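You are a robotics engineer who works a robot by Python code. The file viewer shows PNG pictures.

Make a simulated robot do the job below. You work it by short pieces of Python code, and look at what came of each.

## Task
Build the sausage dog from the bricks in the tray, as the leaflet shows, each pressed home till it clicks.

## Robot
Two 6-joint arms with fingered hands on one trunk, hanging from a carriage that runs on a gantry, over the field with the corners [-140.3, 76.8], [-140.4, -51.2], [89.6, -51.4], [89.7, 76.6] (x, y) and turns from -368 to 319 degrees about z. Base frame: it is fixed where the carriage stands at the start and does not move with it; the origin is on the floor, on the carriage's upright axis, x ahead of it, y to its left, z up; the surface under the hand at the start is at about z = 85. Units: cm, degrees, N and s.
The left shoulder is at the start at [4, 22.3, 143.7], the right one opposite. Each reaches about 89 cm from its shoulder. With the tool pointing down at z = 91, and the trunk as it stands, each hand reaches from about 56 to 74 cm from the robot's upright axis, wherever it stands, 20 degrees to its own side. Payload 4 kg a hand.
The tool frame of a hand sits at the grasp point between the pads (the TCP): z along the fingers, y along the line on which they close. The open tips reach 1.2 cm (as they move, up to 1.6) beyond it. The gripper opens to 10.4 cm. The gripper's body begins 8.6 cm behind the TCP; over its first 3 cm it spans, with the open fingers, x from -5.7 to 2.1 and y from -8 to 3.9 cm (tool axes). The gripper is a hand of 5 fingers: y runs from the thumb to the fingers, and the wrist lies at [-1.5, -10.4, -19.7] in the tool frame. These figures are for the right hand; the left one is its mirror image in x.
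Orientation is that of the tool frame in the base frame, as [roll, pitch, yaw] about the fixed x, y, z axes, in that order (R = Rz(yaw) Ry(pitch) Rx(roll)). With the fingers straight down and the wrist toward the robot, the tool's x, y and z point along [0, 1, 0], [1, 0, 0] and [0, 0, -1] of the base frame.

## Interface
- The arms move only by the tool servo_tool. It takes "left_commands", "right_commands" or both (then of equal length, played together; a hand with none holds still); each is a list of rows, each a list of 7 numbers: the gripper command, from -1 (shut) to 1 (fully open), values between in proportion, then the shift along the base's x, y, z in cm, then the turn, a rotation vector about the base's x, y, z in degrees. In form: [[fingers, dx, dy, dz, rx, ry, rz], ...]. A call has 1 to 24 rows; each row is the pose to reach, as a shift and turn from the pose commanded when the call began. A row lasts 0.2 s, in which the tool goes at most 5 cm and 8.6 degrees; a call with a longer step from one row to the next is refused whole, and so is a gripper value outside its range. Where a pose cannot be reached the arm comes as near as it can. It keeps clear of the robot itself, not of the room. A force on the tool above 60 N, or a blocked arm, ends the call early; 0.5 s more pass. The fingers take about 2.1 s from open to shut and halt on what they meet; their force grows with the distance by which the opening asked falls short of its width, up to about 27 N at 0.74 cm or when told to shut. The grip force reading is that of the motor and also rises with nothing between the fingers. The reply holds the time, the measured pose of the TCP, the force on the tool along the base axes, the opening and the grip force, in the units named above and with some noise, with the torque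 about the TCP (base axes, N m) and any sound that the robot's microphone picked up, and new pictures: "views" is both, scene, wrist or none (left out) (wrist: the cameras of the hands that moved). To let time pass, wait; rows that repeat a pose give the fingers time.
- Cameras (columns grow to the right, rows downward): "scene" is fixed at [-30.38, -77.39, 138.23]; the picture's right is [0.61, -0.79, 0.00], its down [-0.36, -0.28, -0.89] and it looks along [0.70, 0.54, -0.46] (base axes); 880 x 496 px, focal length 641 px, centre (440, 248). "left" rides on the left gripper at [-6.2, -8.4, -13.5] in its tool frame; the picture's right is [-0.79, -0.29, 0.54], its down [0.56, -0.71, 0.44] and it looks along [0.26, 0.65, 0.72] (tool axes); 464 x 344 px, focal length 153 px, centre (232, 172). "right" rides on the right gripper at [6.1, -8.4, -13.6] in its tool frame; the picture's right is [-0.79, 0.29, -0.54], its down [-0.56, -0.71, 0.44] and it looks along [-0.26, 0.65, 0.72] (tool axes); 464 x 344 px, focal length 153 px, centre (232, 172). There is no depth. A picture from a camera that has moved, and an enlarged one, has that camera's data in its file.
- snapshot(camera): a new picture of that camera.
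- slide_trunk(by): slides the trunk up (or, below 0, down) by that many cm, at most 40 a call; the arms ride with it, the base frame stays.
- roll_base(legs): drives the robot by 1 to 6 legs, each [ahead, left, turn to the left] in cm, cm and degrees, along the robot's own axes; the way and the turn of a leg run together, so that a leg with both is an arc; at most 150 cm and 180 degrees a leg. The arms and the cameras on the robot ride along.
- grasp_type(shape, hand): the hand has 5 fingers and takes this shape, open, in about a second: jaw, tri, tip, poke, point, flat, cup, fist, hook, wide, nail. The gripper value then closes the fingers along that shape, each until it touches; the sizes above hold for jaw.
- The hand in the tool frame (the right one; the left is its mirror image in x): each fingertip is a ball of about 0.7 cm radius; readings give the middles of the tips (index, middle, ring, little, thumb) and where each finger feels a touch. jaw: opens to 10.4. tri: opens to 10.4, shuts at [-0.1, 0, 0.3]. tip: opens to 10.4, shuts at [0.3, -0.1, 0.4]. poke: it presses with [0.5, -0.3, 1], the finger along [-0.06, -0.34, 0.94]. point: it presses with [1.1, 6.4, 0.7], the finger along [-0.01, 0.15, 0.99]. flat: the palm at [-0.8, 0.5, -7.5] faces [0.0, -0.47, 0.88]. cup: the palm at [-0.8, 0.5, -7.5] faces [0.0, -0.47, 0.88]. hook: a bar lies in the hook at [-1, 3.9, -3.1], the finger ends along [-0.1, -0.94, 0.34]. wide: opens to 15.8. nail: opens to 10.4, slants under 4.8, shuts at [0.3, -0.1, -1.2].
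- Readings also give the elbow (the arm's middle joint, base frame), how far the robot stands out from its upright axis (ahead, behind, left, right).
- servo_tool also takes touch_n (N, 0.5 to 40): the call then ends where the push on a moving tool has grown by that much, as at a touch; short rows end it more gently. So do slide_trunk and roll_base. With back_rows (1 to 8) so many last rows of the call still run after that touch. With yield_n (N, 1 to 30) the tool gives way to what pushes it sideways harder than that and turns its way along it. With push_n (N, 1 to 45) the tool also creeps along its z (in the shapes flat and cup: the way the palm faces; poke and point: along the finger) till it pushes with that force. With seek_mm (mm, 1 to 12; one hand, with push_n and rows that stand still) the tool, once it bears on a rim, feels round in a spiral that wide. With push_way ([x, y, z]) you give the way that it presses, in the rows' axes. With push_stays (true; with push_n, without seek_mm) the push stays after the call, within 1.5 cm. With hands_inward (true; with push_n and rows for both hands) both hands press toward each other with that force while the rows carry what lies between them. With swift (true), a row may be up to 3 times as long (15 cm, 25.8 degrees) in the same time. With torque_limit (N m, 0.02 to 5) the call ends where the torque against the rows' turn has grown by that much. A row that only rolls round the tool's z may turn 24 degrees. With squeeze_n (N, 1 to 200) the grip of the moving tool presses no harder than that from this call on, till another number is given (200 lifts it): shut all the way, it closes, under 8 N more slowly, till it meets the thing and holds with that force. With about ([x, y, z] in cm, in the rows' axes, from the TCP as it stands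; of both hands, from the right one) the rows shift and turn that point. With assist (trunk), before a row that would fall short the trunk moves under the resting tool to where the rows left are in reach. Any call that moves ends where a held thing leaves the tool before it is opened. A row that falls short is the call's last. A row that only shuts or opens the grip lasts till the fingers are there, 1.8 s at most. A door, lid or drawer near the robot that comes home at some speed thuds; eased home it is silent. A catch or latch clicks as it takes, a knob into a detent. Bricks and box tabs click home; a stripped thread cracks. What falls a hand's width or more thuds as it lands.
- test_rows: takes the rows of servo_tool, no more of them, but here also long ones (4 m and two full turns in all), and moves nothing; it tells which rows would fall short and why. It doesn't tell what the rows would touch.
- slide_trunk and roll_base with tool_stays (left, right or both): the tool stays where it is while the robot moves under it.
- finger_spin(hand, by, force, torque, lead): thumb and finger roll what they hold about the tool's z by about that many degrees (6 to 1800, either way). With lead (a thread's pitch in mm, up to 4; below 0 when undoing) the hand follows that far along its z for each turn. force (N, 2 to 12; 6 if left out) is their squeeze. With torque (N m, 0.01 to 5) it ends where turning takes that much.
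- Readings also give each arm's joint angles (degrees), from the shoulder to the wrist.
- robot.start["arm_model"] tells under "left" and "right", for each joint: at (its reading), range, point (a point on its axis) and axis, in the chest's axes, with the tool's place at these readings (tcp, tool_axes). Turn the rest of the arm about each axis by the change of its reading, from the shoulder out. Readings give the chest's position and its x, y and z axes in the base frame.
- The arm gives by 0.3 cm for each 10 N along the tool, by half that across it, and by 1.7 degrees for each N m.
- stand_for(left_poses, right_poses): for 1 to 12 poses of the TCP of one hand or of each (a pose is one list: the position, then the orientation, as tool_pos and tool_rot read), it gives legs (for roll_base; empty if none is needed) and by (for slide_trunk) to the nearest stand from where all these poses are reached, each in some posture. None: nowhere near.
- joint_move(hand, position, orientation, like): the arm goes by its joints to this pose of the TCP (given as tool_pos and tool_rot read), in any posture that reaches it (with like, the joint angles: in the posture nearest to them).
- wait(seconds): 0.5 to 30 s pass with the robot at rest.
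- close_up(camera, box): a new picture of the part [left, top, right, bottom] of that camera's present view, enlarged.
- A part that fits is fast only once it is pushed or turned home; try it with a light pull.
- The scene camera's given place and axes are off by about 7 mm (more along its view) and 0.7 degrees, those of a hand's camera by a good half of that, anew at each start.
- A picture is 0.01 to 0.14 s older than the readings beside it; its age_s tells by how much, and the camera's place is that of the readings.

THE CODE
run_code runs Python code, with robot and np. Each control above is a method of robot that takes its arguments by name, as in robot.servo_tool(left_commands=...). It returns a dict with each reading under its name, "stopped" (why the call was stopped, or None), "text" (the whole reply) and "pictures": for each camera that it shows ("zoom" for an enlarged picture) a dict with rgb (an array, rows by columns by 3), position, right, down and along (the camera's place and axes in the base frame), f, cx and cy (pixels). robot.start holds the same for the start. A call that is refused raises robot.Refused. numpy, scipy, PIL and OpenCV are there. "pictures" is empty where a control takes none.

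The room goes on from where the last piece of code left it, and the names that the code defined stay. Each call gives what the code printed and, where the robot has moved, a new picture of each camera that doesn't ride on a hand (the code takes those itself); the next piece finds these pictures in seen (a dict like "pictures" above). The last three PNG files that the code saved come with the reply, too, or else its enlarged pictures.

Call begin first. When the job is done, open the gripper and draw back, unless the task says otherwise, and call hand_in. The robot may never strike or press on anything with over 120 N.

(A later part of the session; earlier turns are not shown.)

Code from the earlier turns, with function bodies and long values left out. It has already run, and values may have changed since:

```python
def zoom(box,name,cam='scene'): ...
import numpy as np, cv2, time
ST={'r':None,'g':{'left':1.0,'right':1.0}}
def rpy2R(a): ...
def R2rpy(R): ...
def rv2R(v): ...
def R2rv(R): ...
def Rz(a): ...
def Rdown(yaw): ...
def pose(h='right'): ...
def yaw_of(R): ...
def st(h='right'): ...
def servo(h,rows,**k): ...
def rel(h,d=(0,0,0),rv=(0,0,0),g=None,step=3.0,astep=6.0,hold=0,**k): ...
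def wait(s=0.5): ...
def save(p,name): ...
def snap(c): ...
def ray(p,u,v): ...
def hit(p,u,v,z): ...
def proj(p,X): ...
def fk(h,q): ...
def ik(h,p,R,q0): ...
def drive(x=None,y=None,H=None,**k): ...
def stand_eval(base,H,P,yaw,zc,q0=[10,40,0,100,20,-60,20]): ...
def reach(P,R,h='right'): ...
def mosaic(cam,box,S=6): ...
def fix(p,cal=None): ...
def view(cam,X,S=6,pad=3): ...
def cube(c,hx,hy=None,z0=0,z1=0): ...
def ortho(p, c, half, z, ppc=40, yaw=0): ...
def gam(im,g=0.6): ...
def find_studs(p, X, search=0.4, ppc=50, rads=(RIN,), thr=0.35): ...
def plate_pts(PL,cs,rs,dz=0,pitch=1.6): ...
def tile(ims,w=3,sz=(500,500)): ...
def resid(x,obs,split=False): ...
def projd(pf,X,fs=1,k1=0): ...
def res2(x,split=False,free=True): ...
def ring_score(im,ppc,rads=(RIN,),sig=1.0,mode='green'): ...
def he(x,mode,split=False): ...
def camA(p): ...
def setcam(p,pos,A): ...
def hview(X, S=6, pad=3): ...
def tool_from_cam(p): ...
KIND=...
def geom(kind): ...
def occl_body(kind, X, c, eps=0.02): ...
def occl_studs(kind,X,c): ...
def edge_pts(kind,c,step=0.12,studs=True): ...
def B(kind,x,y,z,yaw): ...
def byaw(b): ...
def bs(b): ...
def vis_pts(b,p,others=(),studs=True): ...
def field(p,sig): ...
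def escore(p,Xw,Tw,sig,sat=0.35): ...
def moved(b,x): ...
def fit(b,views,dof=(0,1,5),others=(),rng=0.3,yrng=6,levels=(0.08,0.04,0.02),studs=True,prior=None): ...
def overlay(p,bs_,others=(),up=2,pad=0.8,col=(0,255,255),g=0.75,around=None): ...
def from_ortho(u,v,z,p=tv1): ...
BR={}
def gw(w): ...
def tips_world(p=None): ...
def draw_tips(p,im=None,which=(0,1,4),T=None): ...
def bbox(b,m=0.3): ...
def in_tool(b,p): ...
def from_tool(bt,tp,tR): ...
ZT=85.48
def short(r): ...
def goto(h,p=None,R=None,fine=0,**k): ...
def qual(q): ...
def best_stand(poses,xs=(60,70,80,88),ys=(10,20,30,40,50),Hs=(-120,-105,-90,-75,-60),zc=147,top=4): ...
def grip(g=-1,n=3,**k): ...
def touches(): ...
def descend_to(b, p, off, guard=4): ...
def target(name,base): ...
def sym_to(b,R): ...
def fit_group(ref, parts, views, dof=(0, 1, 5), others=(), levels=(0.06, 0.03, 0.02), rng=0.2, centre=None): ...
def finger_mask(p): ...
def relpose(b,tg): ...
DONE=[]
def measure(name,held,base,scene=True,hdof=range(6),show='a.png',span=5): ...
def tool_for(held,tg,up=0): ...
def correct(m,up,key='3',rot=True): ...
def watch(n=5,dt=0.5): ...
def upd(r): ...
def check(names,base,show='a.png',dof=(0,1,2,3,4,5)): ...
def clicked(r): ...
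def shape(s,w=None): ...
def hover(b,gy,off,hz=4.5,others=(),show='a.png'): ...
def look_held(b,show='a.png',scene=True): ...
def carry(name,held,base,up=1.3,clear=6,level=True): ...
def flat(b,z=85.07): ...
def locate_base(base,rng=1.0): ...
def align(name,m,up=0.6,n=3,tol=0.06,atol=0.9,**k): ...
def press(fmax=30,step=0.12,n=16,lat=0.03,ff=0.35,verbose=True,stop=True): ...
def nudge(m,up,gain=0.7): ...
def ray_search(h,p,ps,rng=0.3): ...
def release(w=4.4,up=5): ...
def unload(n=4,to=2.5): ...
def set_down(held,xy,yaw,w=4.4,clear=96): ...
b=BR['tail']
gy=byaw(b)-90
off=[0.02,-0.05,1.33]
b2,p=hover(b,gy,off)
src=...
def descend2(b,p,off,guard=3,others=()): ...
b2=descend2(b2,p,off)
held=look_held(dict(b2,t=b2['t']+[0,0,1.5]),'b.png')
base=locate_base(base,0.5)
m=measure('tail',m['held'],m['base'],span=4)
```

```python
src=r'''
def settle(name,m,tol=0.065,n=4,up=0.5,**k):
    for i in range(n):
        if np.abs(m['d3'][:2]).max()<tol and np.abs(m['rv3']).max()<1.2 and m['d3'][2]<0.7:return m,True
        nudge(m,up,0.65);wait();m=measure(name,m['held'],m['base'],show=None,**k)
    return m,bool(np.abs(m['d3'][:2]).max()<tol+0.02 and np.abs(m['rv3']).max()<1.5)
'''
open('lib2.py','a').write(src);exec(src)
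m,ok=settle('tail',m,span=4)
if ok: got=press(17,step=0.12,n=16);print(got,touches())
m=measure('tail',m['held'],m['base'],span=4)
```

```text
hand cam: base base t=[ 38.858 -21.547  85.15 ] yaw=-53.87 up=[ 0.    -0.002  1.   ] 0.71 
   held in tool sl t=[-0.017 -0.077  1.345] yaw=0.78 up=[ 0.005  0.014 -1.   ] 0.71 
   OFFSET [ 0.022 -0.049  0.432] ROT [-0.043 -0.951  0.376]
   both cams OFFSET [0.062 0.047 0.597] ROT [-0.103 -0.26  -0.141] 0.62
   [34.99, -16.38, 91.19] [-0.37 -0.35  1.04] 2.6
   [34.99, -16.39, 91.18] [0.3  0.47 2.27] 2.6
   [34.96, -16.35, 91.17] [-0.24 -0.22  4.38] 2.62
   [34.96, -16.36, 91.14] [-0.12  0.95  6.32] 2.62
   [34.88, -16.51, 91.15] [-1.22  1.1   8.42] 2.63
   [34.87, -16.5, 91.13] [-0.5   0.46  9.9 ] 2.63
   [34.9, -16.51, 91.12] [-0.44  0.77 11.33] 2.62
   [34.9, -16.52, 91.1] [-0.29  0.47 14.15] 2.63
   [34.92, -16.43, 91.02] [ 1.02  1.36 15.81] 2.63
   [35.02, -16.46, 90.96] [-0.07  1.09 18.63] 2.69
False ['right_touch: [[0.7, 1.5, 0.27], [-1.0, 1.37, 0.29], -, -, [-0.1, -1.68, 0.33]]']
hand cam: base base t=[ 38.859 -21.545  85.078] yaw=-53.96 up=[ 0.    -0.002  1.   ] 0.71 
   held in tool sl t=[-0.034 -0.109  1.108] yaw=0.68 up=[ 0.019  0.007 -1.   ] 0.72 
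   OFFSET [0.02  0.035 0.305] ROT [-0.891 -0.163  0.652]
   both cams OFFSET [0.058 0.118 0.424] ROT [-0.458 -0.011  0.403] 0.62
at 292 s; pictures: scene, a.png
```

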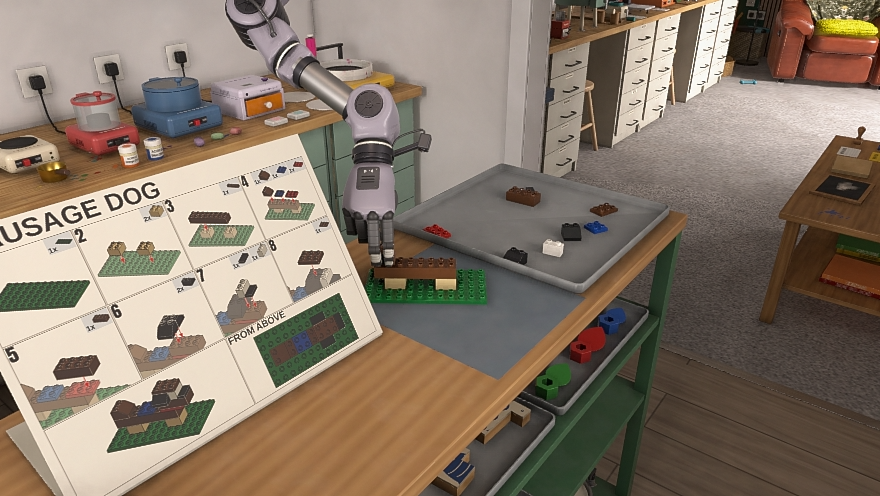

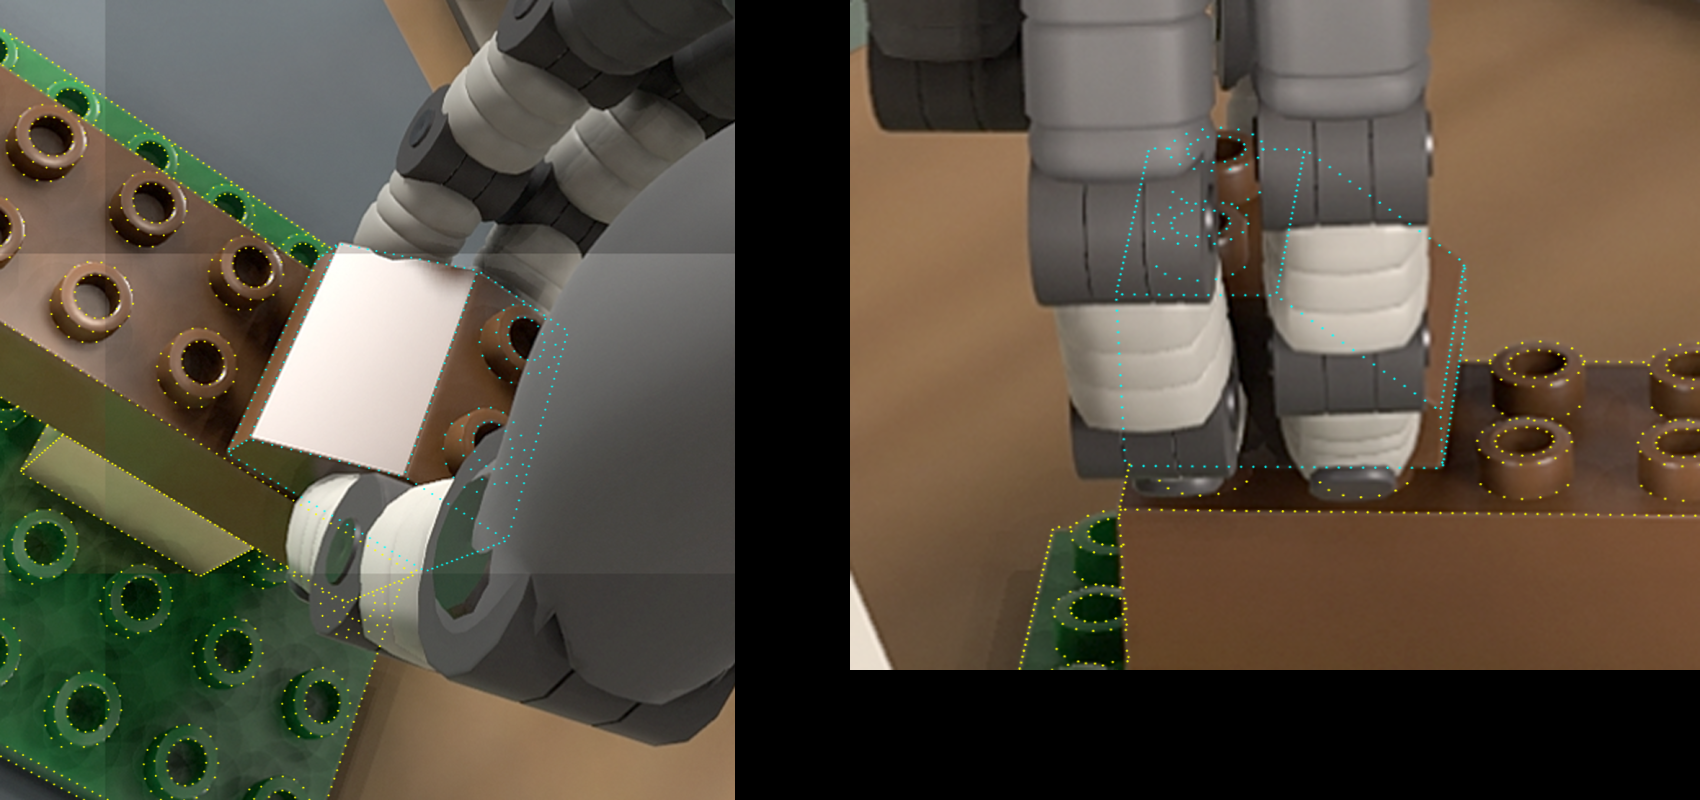

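```python
unload(5,0.5);rel('right',[0,0,0.2],hold=2);wait();st()
m=measure('tail',m['held'],m['base'],span=4,show=None)
m,ok=settle('tail',m,tol=0.04,span=4,up=0.48);print(ok)
m=measure('tail',m['held'],m['base'],span=4)
```

```text
right p [ 34.92 -16.26  91.3 ] yaw -142.8 z [ 0.002 -0.025 -1.   ] F [0.26, 0.08, 0.16] w 2.66 gf 18.2 q [-13.6, 44.4, 0.0, 72.1, 6.5, -51.4, 85.2] base [87.64, 40.28, -67.8] chest 146.96
hand cam: base base t=[ 38.829 -21.333  85.124] yaw=-54.24 up=[-0.001 -0.001  1.   ] 0.70 
   held in tool sl t=[-0.043 -0.091  1.268] yaw=0.61 up=[ 0.028  0.013 -1.   ] 0.71 
   OFFSET [-0.022 -0.092  0.357] ROT [-0.14   0.391  0.829]
   both cams OFFSET [ 0.018 -0.01   0.492] ROT [-0.123  0.685  0.624] 0.60
True
hand cam: base base t=[ 38.827 -21.332  85.122] yaw=-54.25 up=[-0.    -0.002  1.   ] 0.70 
   held in tool sl t=[-0.052 -0.067  1.312] yaw=0.55 up=[ 0.024  0.012 -1.   ] 0.71 
   OFFSET [-0.029 -0.116  0.313] ROT [-0.163  0.155  0.903]
   both cams OFFSET [ 0.022 -0.01   0.49 ] ROT [-0.17   0.542  0.543] 0.60
at 298 s; pictures: scene, a.png
```

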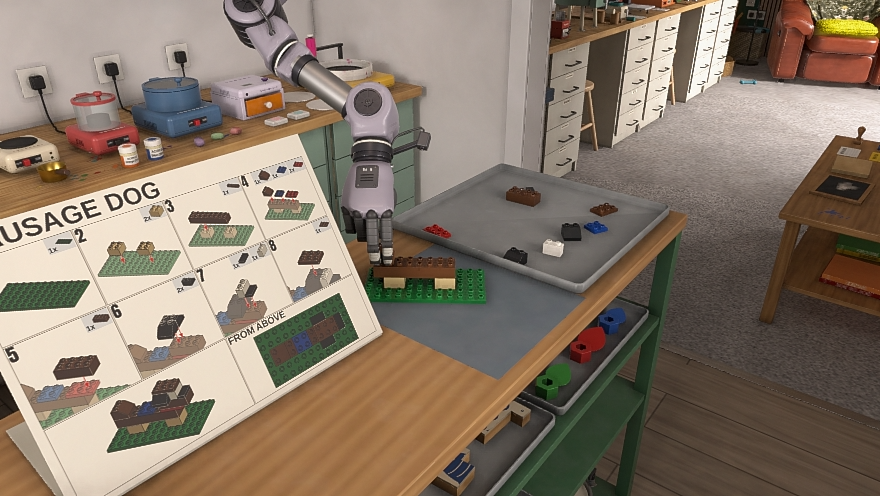

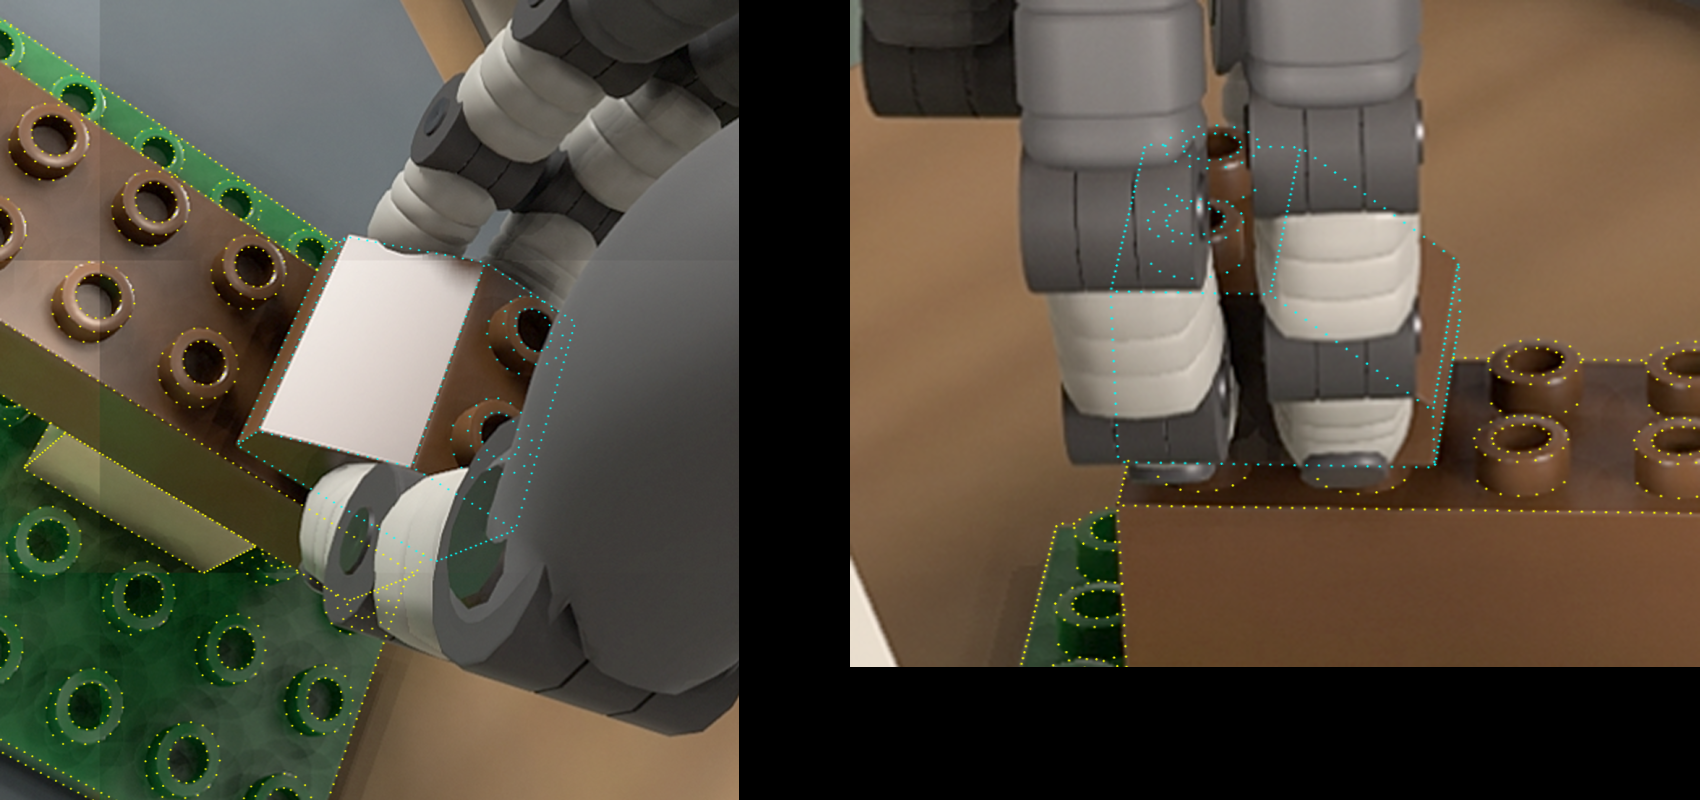

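```python
got=press(3,step=0.1,n=6,ff=0)
m=measure('tail',m['held'],m['base'],span=4,show=None)
if np.abs(m['d3'][:2]).max()<0.07:
    got=press(14,step=0.12,n=14);print(got)
    m=measure('tail',m['held'],m['base'],span=4)
```

```text
[34.92, -16.26, 91.3] [ 0.24 -0.04  0.38] 2.66
   [35.1, -16.34, 91.1] [0.19 0.88 2.28] 2.66
   [35.08, -16.36, 91.05] [0.39 1.24 4.38] 2.66
hand cam: base base t=[ 38.906 -21.415  85.183] yaw=-54.09 up=[ 0.001 -0.     1.   ] 0.70 
   held in tool sl t=[-0.058 -0.07   1.272] yaw=0.75 up=[ 0.029  0.011 -1.   ] 0.71 
   OFFSET [-0.043 -0.105  0.155] ROT [-0.215  0.477  0.506]
   both cams OFFSET [0.003 0.005 0.329] ROT [-0.032  0.903  0.066] 0.63
   [35.0, -16.27, 91.05] [-0.04 -0.51  4.  ] 2.66
   [34.99, -16.27, 91.0] [0.75 0.76 7.83] 2.67
   [34.93, -16.41, 91.02] [-0.45  0.    7.33] 2.67
   [34.94, -16.4, 91.0] [-1.62 -0.57  8.92] 2.67
   [34.94, -16.4, 91.0] [-1.13 -0.64  8.53] 2.67
   [34.97, -16.31, 90.91] [-1.25 -0.45  8.82] 2.67
  >> heard: click
   [35.03, -16.34, 90.7] [ 0.5   0.93 10.45] 2.67
True
hand cam: base base t=[ 38.914 -21.346  85.168] yaw=-54.02 up=[-0.    -0.002  1.   ] 0.71 
   held in tool sl t=[-0.079  0.022  1.322] yaw=0.63 up=[ 0.011  0.004 -1.   ] 0.67 
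   OFFSET [-0.073 -0.195 -0.265] ROT [-0.873 -0.629  0.701]
   both cams OFFSET [ 0.005 -0.018  0.021] ROT [-1.004  0.458  0.369] 0.61
at 307 s; pictures: scene, a.png
```

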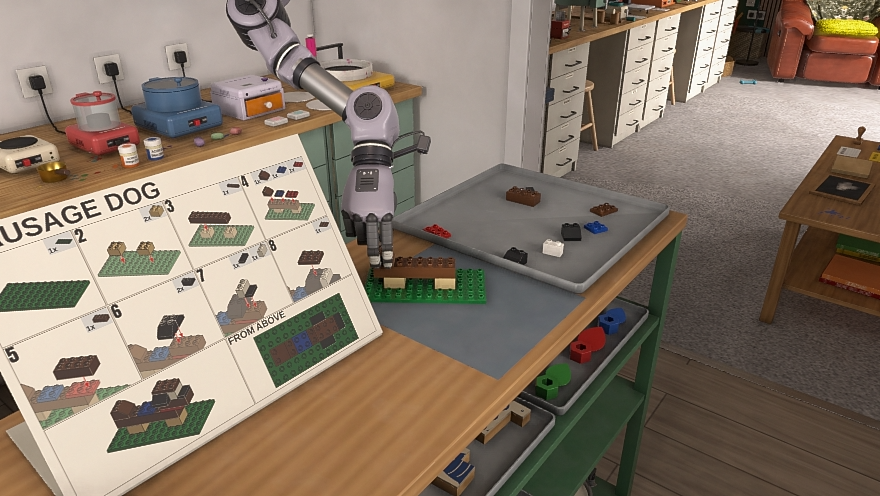

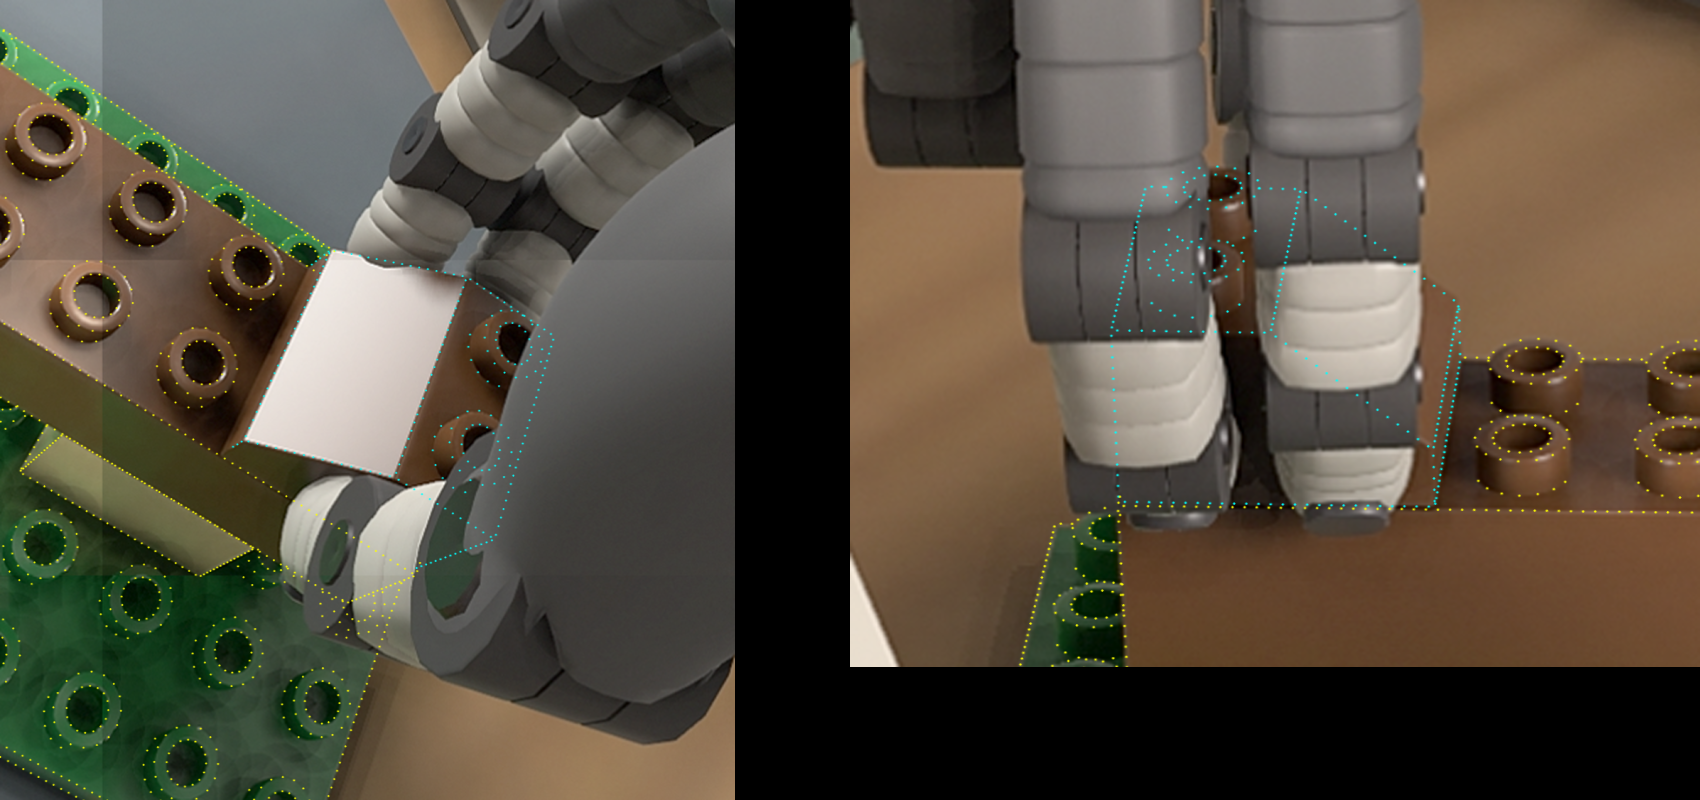

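```python
press(13,n=2,stop=False);release(w=4.3,up=6)
c=check(['tail'],flat(m['base']));DONE.append('tail');base=flat(c['base'])
b=BR['blue'];gy=byaw(b)-90
PS=[(b['t']+[0,0,1.1],gy),(b['t']+[0,0,10],gy)]
for x in best_stand(PS,xs=(80,88),ys=(10,20,30),Hs=(-68,-60,-50)):print(x)
```

```text
[35.02, -16.33, 90.69] [-0.08 -0.74 10.82] 2.67
   [35.03, -16.33, 90.67] [-0.33 -0.72 12.88] 2.75
base base t=[ 38.922 -21.394  85.184] yaw=-54.01 up=[-0.001 -0.002  1.   ] 0.71
tail OFFSET [ 0.002 -0.01   0.02 ] ROT [-0.791  0.148  0.208] 0.64
(np.float64(20.0), 88, 30, -50, [array([ -3.,  20.,   0.,  75., -17., -58.,  76.]), array([ -7.,  26.,   0.,  94.,  -9., -74.,  73.])])
(np.float64(15.0), 88, 20, -50, [array([-17.,  15.,   0.,  91., -24., -62.,  81.]), array([-21.,  20.,   0., 109., -17., -77.,  77.])])
(np.float64(11.0), 80, 30, -50, [array([  5.,  11.,   0.,  69., -26., -61.,  76.]), array([  3.,  14.,   0.,  88., -20., -76.,  69.])])
(np.float64(10.0), 88, 30, -60, [array([  8.,  10.,   0.,  66., -24., -55.,  66.]), array([  6.,  13.,   0.,  86., -19., -71.,  59.])])
at 317 s; pictures: scene, a.png
```

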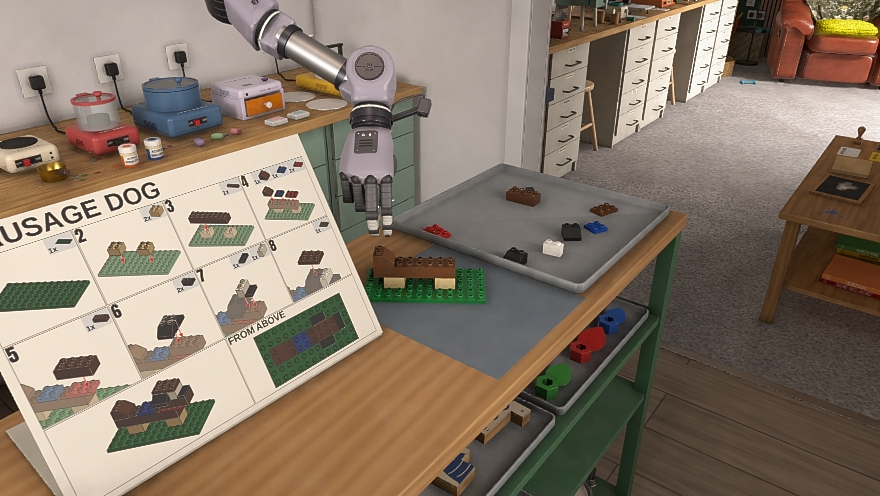

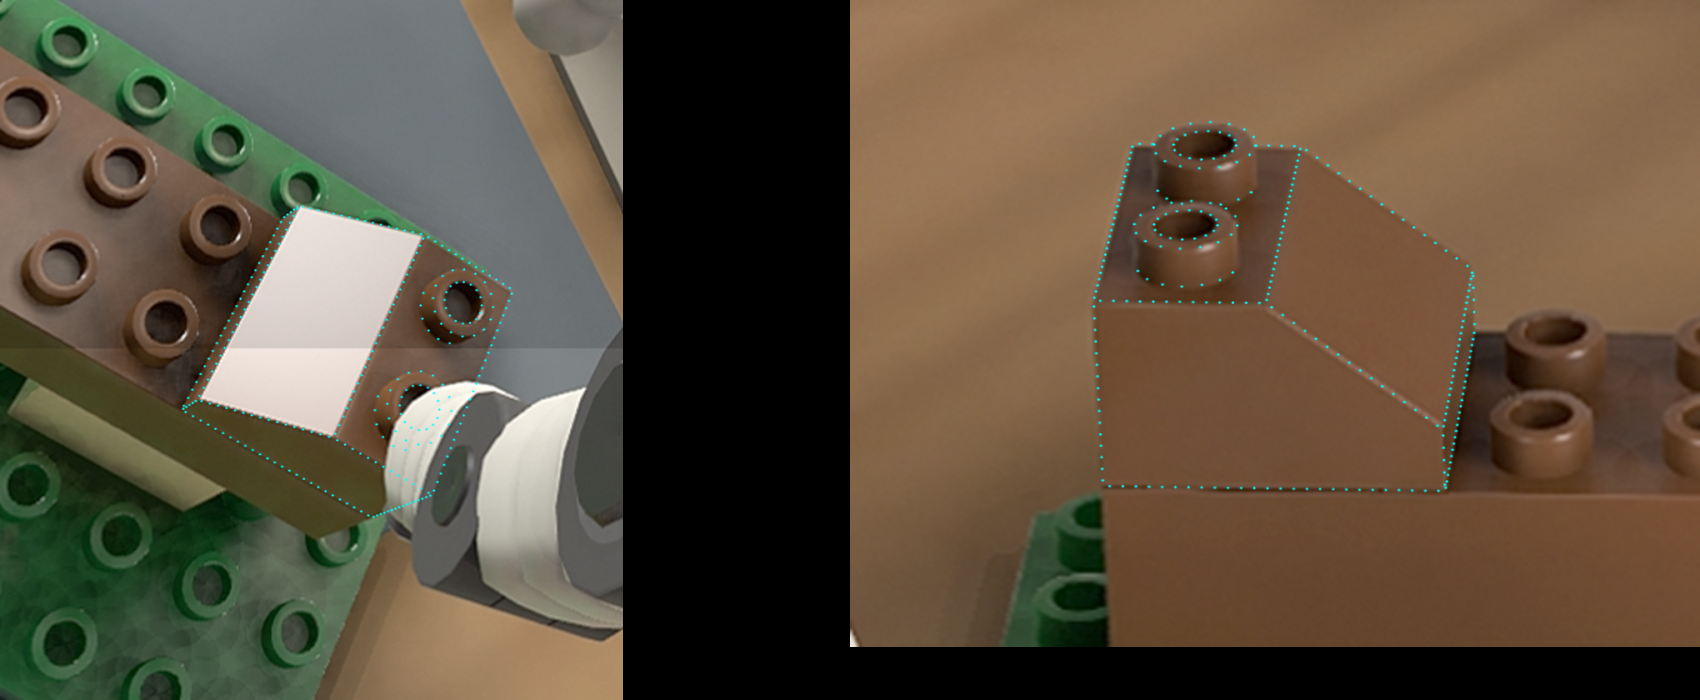

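```python
r=goto('right',[46,-20,100]);r=goto('right',[56,-20,100],Rdown(-128))
r=drive(88,30,-55);st()
r=goto('right',[72,-24,103],Rdown(-115));wait()
tv2=hview(cube([80,-22,86],9,16),S=4)
save(gam(ortho(tv2,[78,-23],(12,20),86.1,ppc=25),0.75),'b.png')
off=[-0.08,-0.05,1.15]
b2,p=hover(b,gy,off,hz=4);st()
```

```text
right p [ 69.73 -35.28  99.71] yaw -115.5 z [-0. -0. -1.] F [-0.1, -0.2, 0.2] w 4.38 gf 0.0 q [-2.9, 28.2, 0.0, 98.0, -5.3, -78.1, 66.5] base [87.43, 29.71, -55.1] chest 146.88
p22 t=[ 74.058 -34.113  85.647] yaw=-25.10 up=[0. 0. 1.] 0.68 | in tool p22 t=[-0.074  0.078  3.862] yaw=-0.27 up=[-0.004  0.001 -1.   ]
right p [ 74.14 -34.13  89.53] yaw -115.4 z [-0.004 -0.    -1.   ] F [0.1, -0.02, -0.55] w 4.38 gf 0.0 q [1.6, 15.1, 0.0, 78.4, -19.4, -63.1, 68.5] base [87.43, 29.68, -55.1] chest 146.88
at 327 s; pictures: scene, b.png, a.png
```

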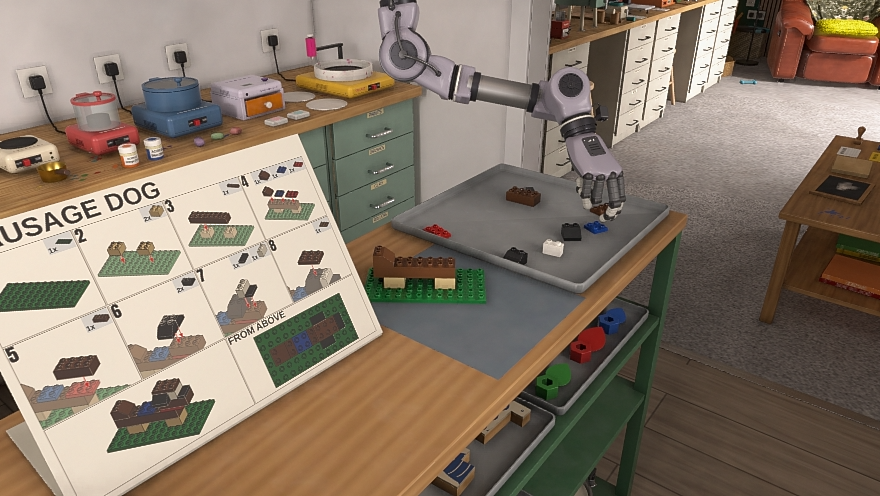

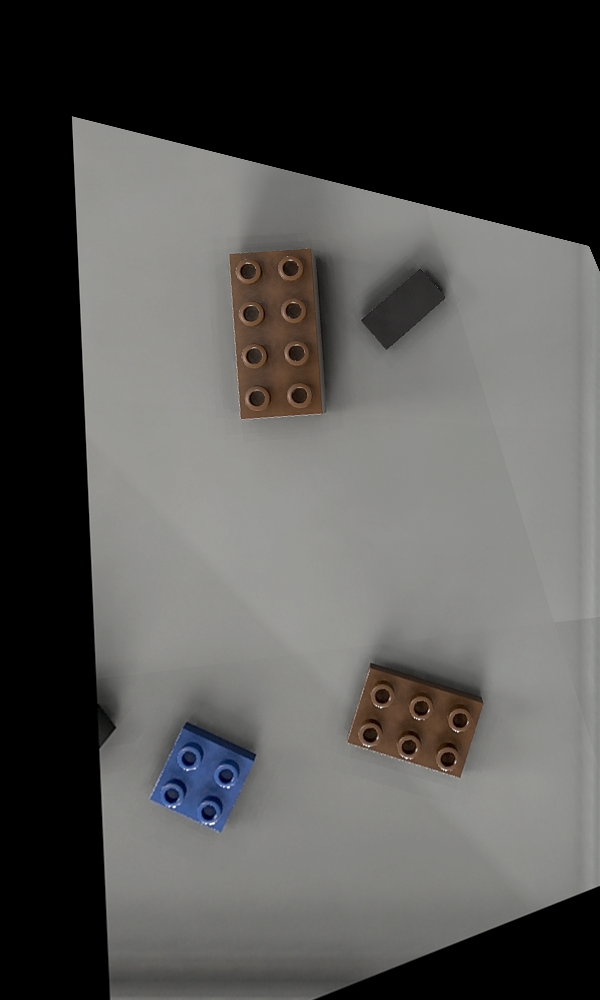

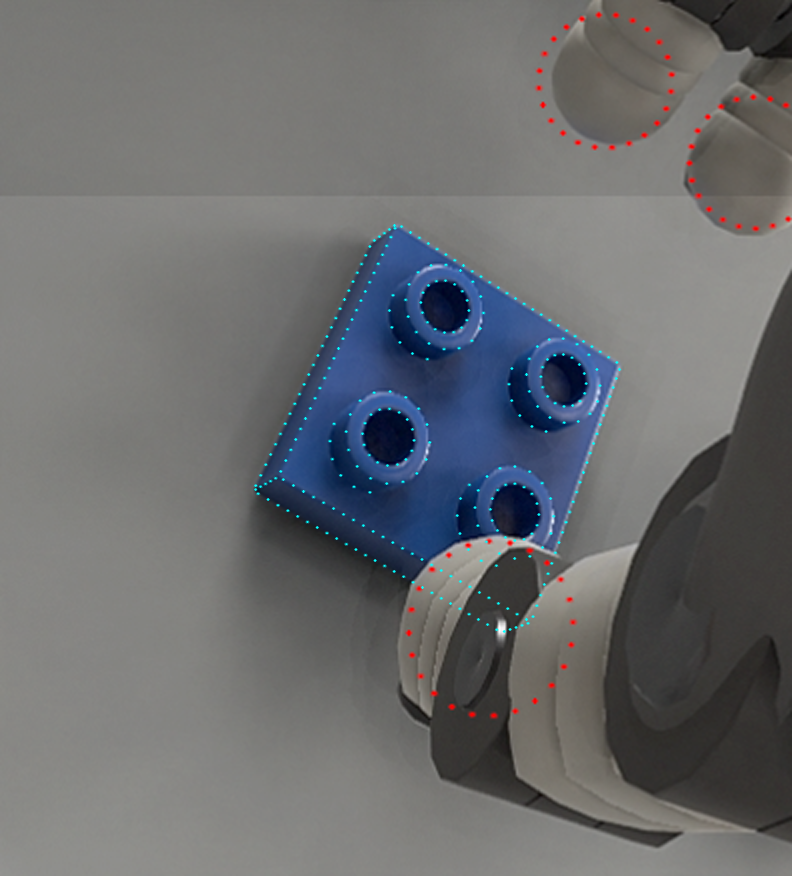

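```python
for n,(k,u,v,yaw) in {'head':('b24',274,332,-86),'nose':('t12',403,310,-49),'cap':('p23',415,726,-17)}.items():
    X=np.array([66+u/25,-3-v/25,86.1]);uv=proj(tv2,X);X=hit(tv2,uv[0],uv[1],ZT+KIND[k][2]+(0.39 if n!='nose' else 0));BR[n]=fit(B(k,X[0],X[1],ZT,yaw),[tv2]);print(n,bs(BR[n]),'%.2f'%BR[n]['score'])
b2=descend2(b2,p,[-0.08,-0.05,1.4])
r=rel('right',[0,0,-0.7],step=0.07,touch_n=2);r=wait();st();print(touches())
p=hview(bbox(b2,1));p['mask']=finger_mask(p);b3=fit(flat(b2,ZT),[p],rng=0.2,yrng=0);print(bs(in_tool(b3,p)))
ps=view('scene',bbox(b2,3));save(tile([overlay(p,b3,pad=2),overlay(ps,b3,pad=3,up=3)],2,(700,600)),'a.png')
```

```text
head b24 t=[ 77.212 -16.465  85.48 ] yaw=-85.95 up=[0. 0. 1.] 0.70
nose t12 t=[ 82.144 -15.357  85.48 ] yaw=-48.25 up=[0. 0. 1.] 0.69
cap p23 t=[ 82.601 -31.919  85.48 ] yaw=-17.32 up=[0. 0. 1.] 0.71
low p22 t=[0.133 0.128 1.961] yaw=-0.39 up=[-0.004  0.002 -1.   ] 0.69
right p [ 74.01 -34.34  86.89] yaw -115.5 z [-0.004 -0.    -1.   ] F [-0.13, -0.17, 0.45] w 4.38 gf 0.2 q [3.0, 14.4, 0.0, 71.8, -21.2, -58.1, 70.4] base [87.43, 29.68, -55.1] chest 146.88
STOPPED: stopped in row 7 (right hand): the force on the tool changed by as much as was asked; the commanded pose now lies on the row's line, as far along as the tool got
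right p [ 73.92 -34.41  86.73] yaw -115.4 z [-0.004 -0.    -1.   ] F [0.08, -0.29, 0.98] w 4.39 gf 0.1 q [3.1, 14.4, 0.0, 71.2, -21.4, -57.6, 70.6] base [87.43, 29.68, -55.1] chest 146.88
['right_touch: [[1.25, 2.99, 1.2], -, -, -, -]']
p22 t=[-0.108 -0.1    1.256] yaw=-0.38 up=[-0.004  0.002 -1.   ]
at 334 s; pictures: scene, a.png
```

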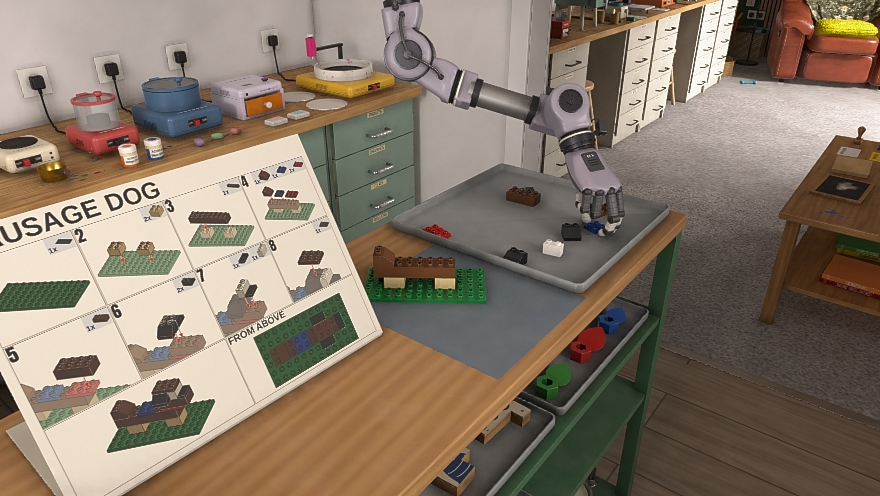

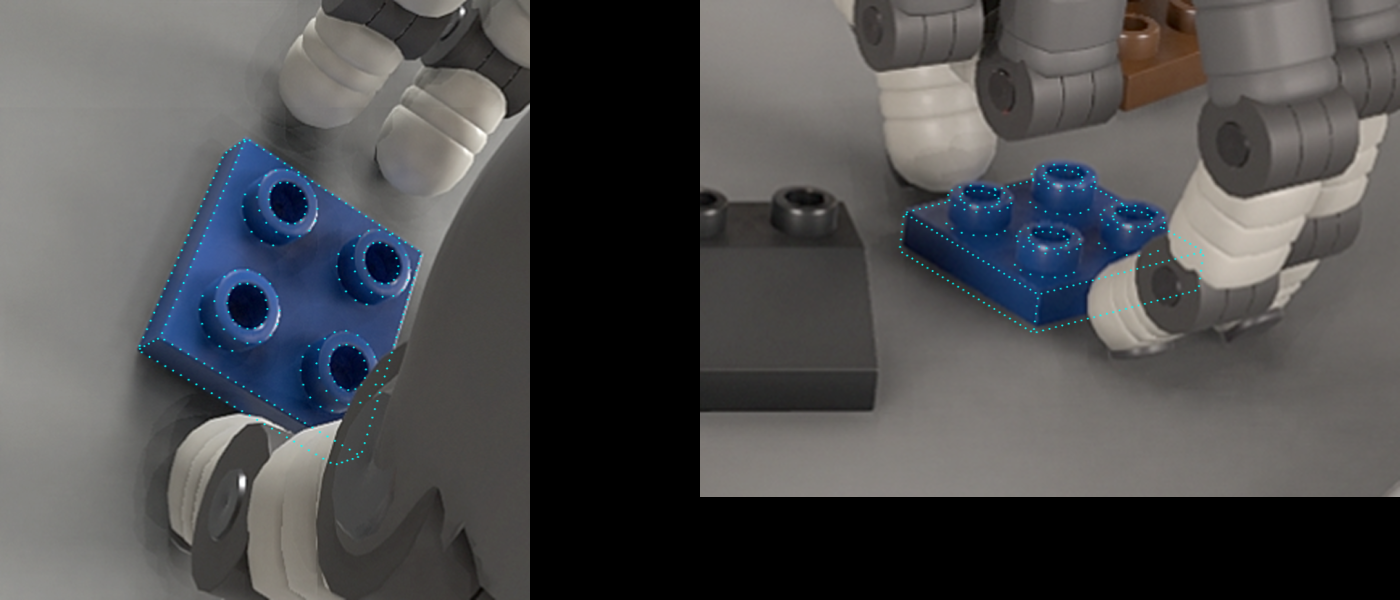

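```python
tx=pose()[1][:,0]
r=rel('right',[0,0,0],-2.2*tx,hold=2);st();print(touches())
press(4,step=0.08,n=6,ff=0);print(touches(),r['right_fingertips'])
r=grip(-1,squeeze_n=7,n=5);st();print(touches(),r['right_fingertips'])
held=look_held(b3,'b.png')
```

```text
right p [ 74.14 -34.24  86.83] yaw -115.4 z [-0.012 -0.029 -1.   ] F [-0.22, 0.04, 1.3] w 4.27 gf 0.0 q [2.3, 13.8, 0.0, 71.6, -24.1, -56.6, 72.4] base [87.43, 29.68, -55.1] chest 146.88
['right_touch: [-, -, -, -, [0.38, -3.28, 1.19]]']
   [74.06, -34.32, 86.75] [-0.01  0.58  5.23] 4.47
['right_touch: [-, -, -, -, [0.42, -3.43, 1.1]]'] [[0.81, 2.83, 0.4], [-1.01, 2.9, 0.29], [-2.55, -0.87, -5.6], [-4.24, -0.96, -6.18], [0.03, -2.92, 0.32]]
right p [ 74.06 -34.37  86.86] yaw -115.4 z [-0.018 -0.034 -0.999] F [0.61, 1.05, 4.72] w 2.43 gf 4.9 q [2.4, 13.6, 0.0, 71.3, -24.8, -56.5, 72.6] base [87.43, 29.68, -55.1] chest 146.88
['right_touch: [[0.73, 1.23, 0.74], [-0.92, 1.23, 0.71], -, -, [0.0, -1.94, 0.65]]'] [[0.75, 1.59, 0.42], [-1.09, 1.59, 0.37], [-2.7, -0.61, -6.21], [-4.2, -0.92, -6.71], [0.01, -2.4, 0.29]]
held p22 t=[-0.085 -0.439  1.178] yaw=1.48 up=[-0.002  0.066 -0.998] 0.65 world p22 t=[ 74.177 -33.926  85.65 ] yaw=-26.83 up=[-0.01  -0.024  1.   ]
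2.43 [[0.75, 1.59, 0.42], [-1.09, 1.59, 0.37], [-2.7, -0.61, -6.21], [-4.2, -0.92, -6.71], [0.01, -2.4, 0.29]] ['right_touch: [[0.73, 1.23, 0.74], [-0.92, 1.23, 0.71], -, -, [0.0, -1.94, 0.65]]']
at 338 s; pictures: scene, b.png
```

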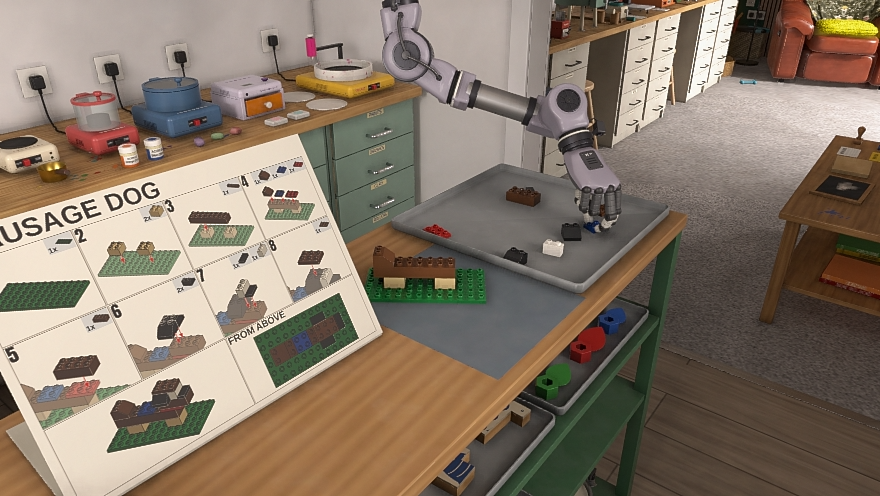

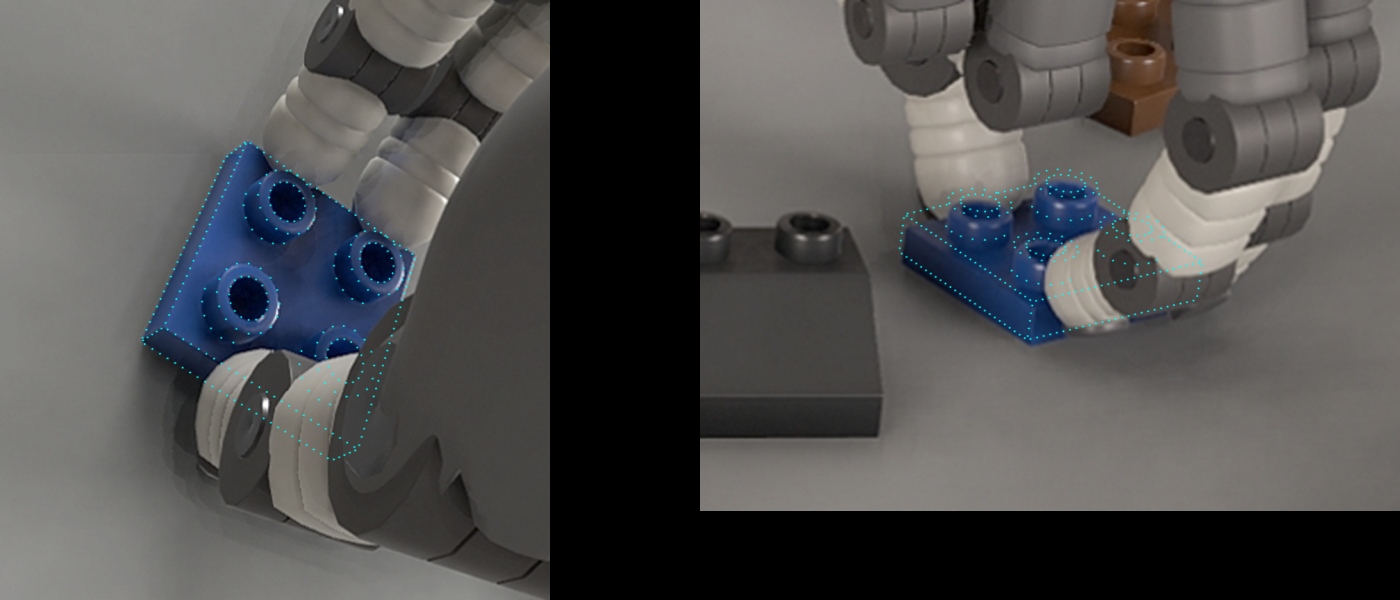

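```python
r=rel('right',[0,0,0.9],step=0.15);r=wait(1.0);st();print(touches(),r['right_fingertips'])
held=look_held(from_tool(held,*pose()),'b.png')
```

```text
right p [ 73.77 -34.18  87.64] yaw -115.5 z [-0.02  -0.035 -0.999] F [0.14, -0.18, 1.57] w 0.77 gf 5.2 q [1.8, 14.1, 0.0, 73.5, -24.0, -58.0, 71.9] base [87.43, 29.68, -55.1] chest 146.88
['right_touch: [[0.75, 1.12, 1.23], -, -, -, [0.3, -1.2, 1.13]]'] [[0.62, 1.06, 0.41], [-0.98, 0.41, 0.2], [-2.61, -0.7, -6.13], [-4.18, -0.95, -6.64], [-0.01, -0.94, 0.08]]
held p22 t=[-0.156 -0.185  2.219] yaw=2.96 up=[ 0.062 -0.064 -0.996] 0.42 world p22 t=[ 73.773 -34.059  85.475] yaw=-28.51 up=[0.104 0.067 0.992]
0.77 [[0.62, 1.06, 0.41], [-0.98, 0.41, 0.2], [-2.61, -0.7, -6.13], [-4.18, -0.95, -6.64], [-0.01, -0.94, 0.08]] ['right_touch: [[0.75, 1.12, 1.23], -, -, -, [0.3, -1.2, 1.13]]']
at 341 s; pictures: scene, b.png
```

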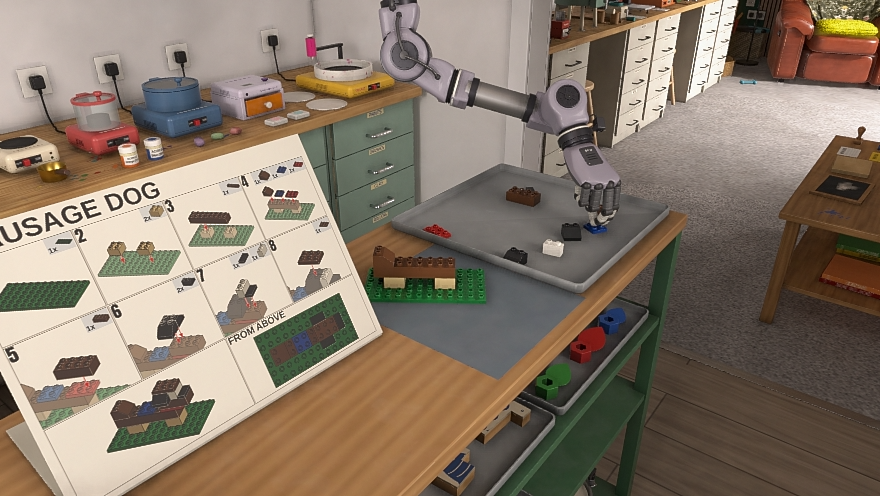

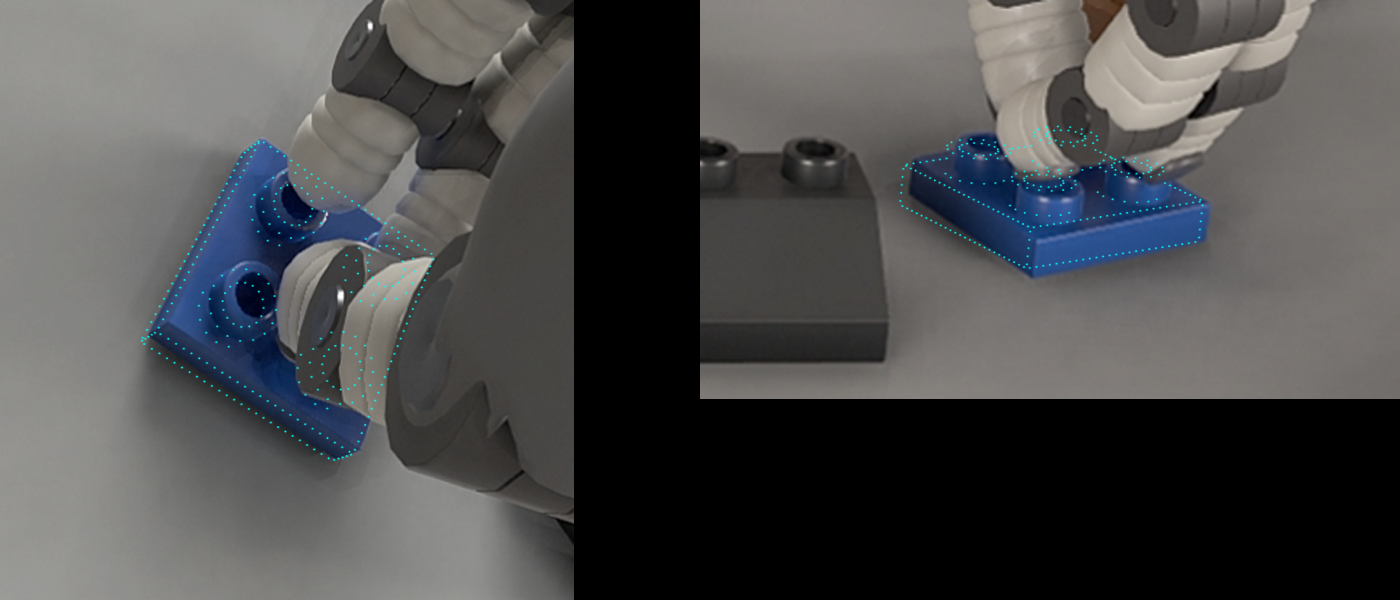

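```python
r=rel('right',[0,0,2],step=0.5,g=gw(1.2));r=goto('right',[74,-34,97],Rdown(-115.3));shape('nail',4.3);print(ST['r']['right_fingertips'],ST['r']['right_gripper_width'])
b=flat(b3,ZT);off=[0.4,-0.05,0]
b2,p=hover(b,byaw(b)-90,off,hz=2.5);st()
ps=view('scene',bbox(b2,4));save(draw_tips(ps,which=(0,4)),'b.png')
```

```text
[[0.93, 2.8, -1.1], [-1.01, -0.4, -4.69], [-2.59, -0.65, -5.53], [-4.26, -0.96, -6.22], [0.01, -2.77, -1.29]] 4.24
p22 t=[ 74.226 -33.806  85.573] yaw=-29.06 up=[0. 0. 1.] 0.68 | in tool p22 t=[ 0.47  -0.494  2.391] yaw=4.05 up=[-0.002  0.    -1.   ]
right p [ 73.48 -34.07  87.93] yaw -115.0 z [-0.002  0.001 -1.   ] F [-0.32, 0.44, -0.1] w 4.2 gf 0.1 q [1.4, 15.4, 0.0, 75.4, -19.5, -59.8, 69.3] base [87.43, 29.68, -55.1] chest 146.88
at 349 s; pictures: scene, a.png, b.png
```

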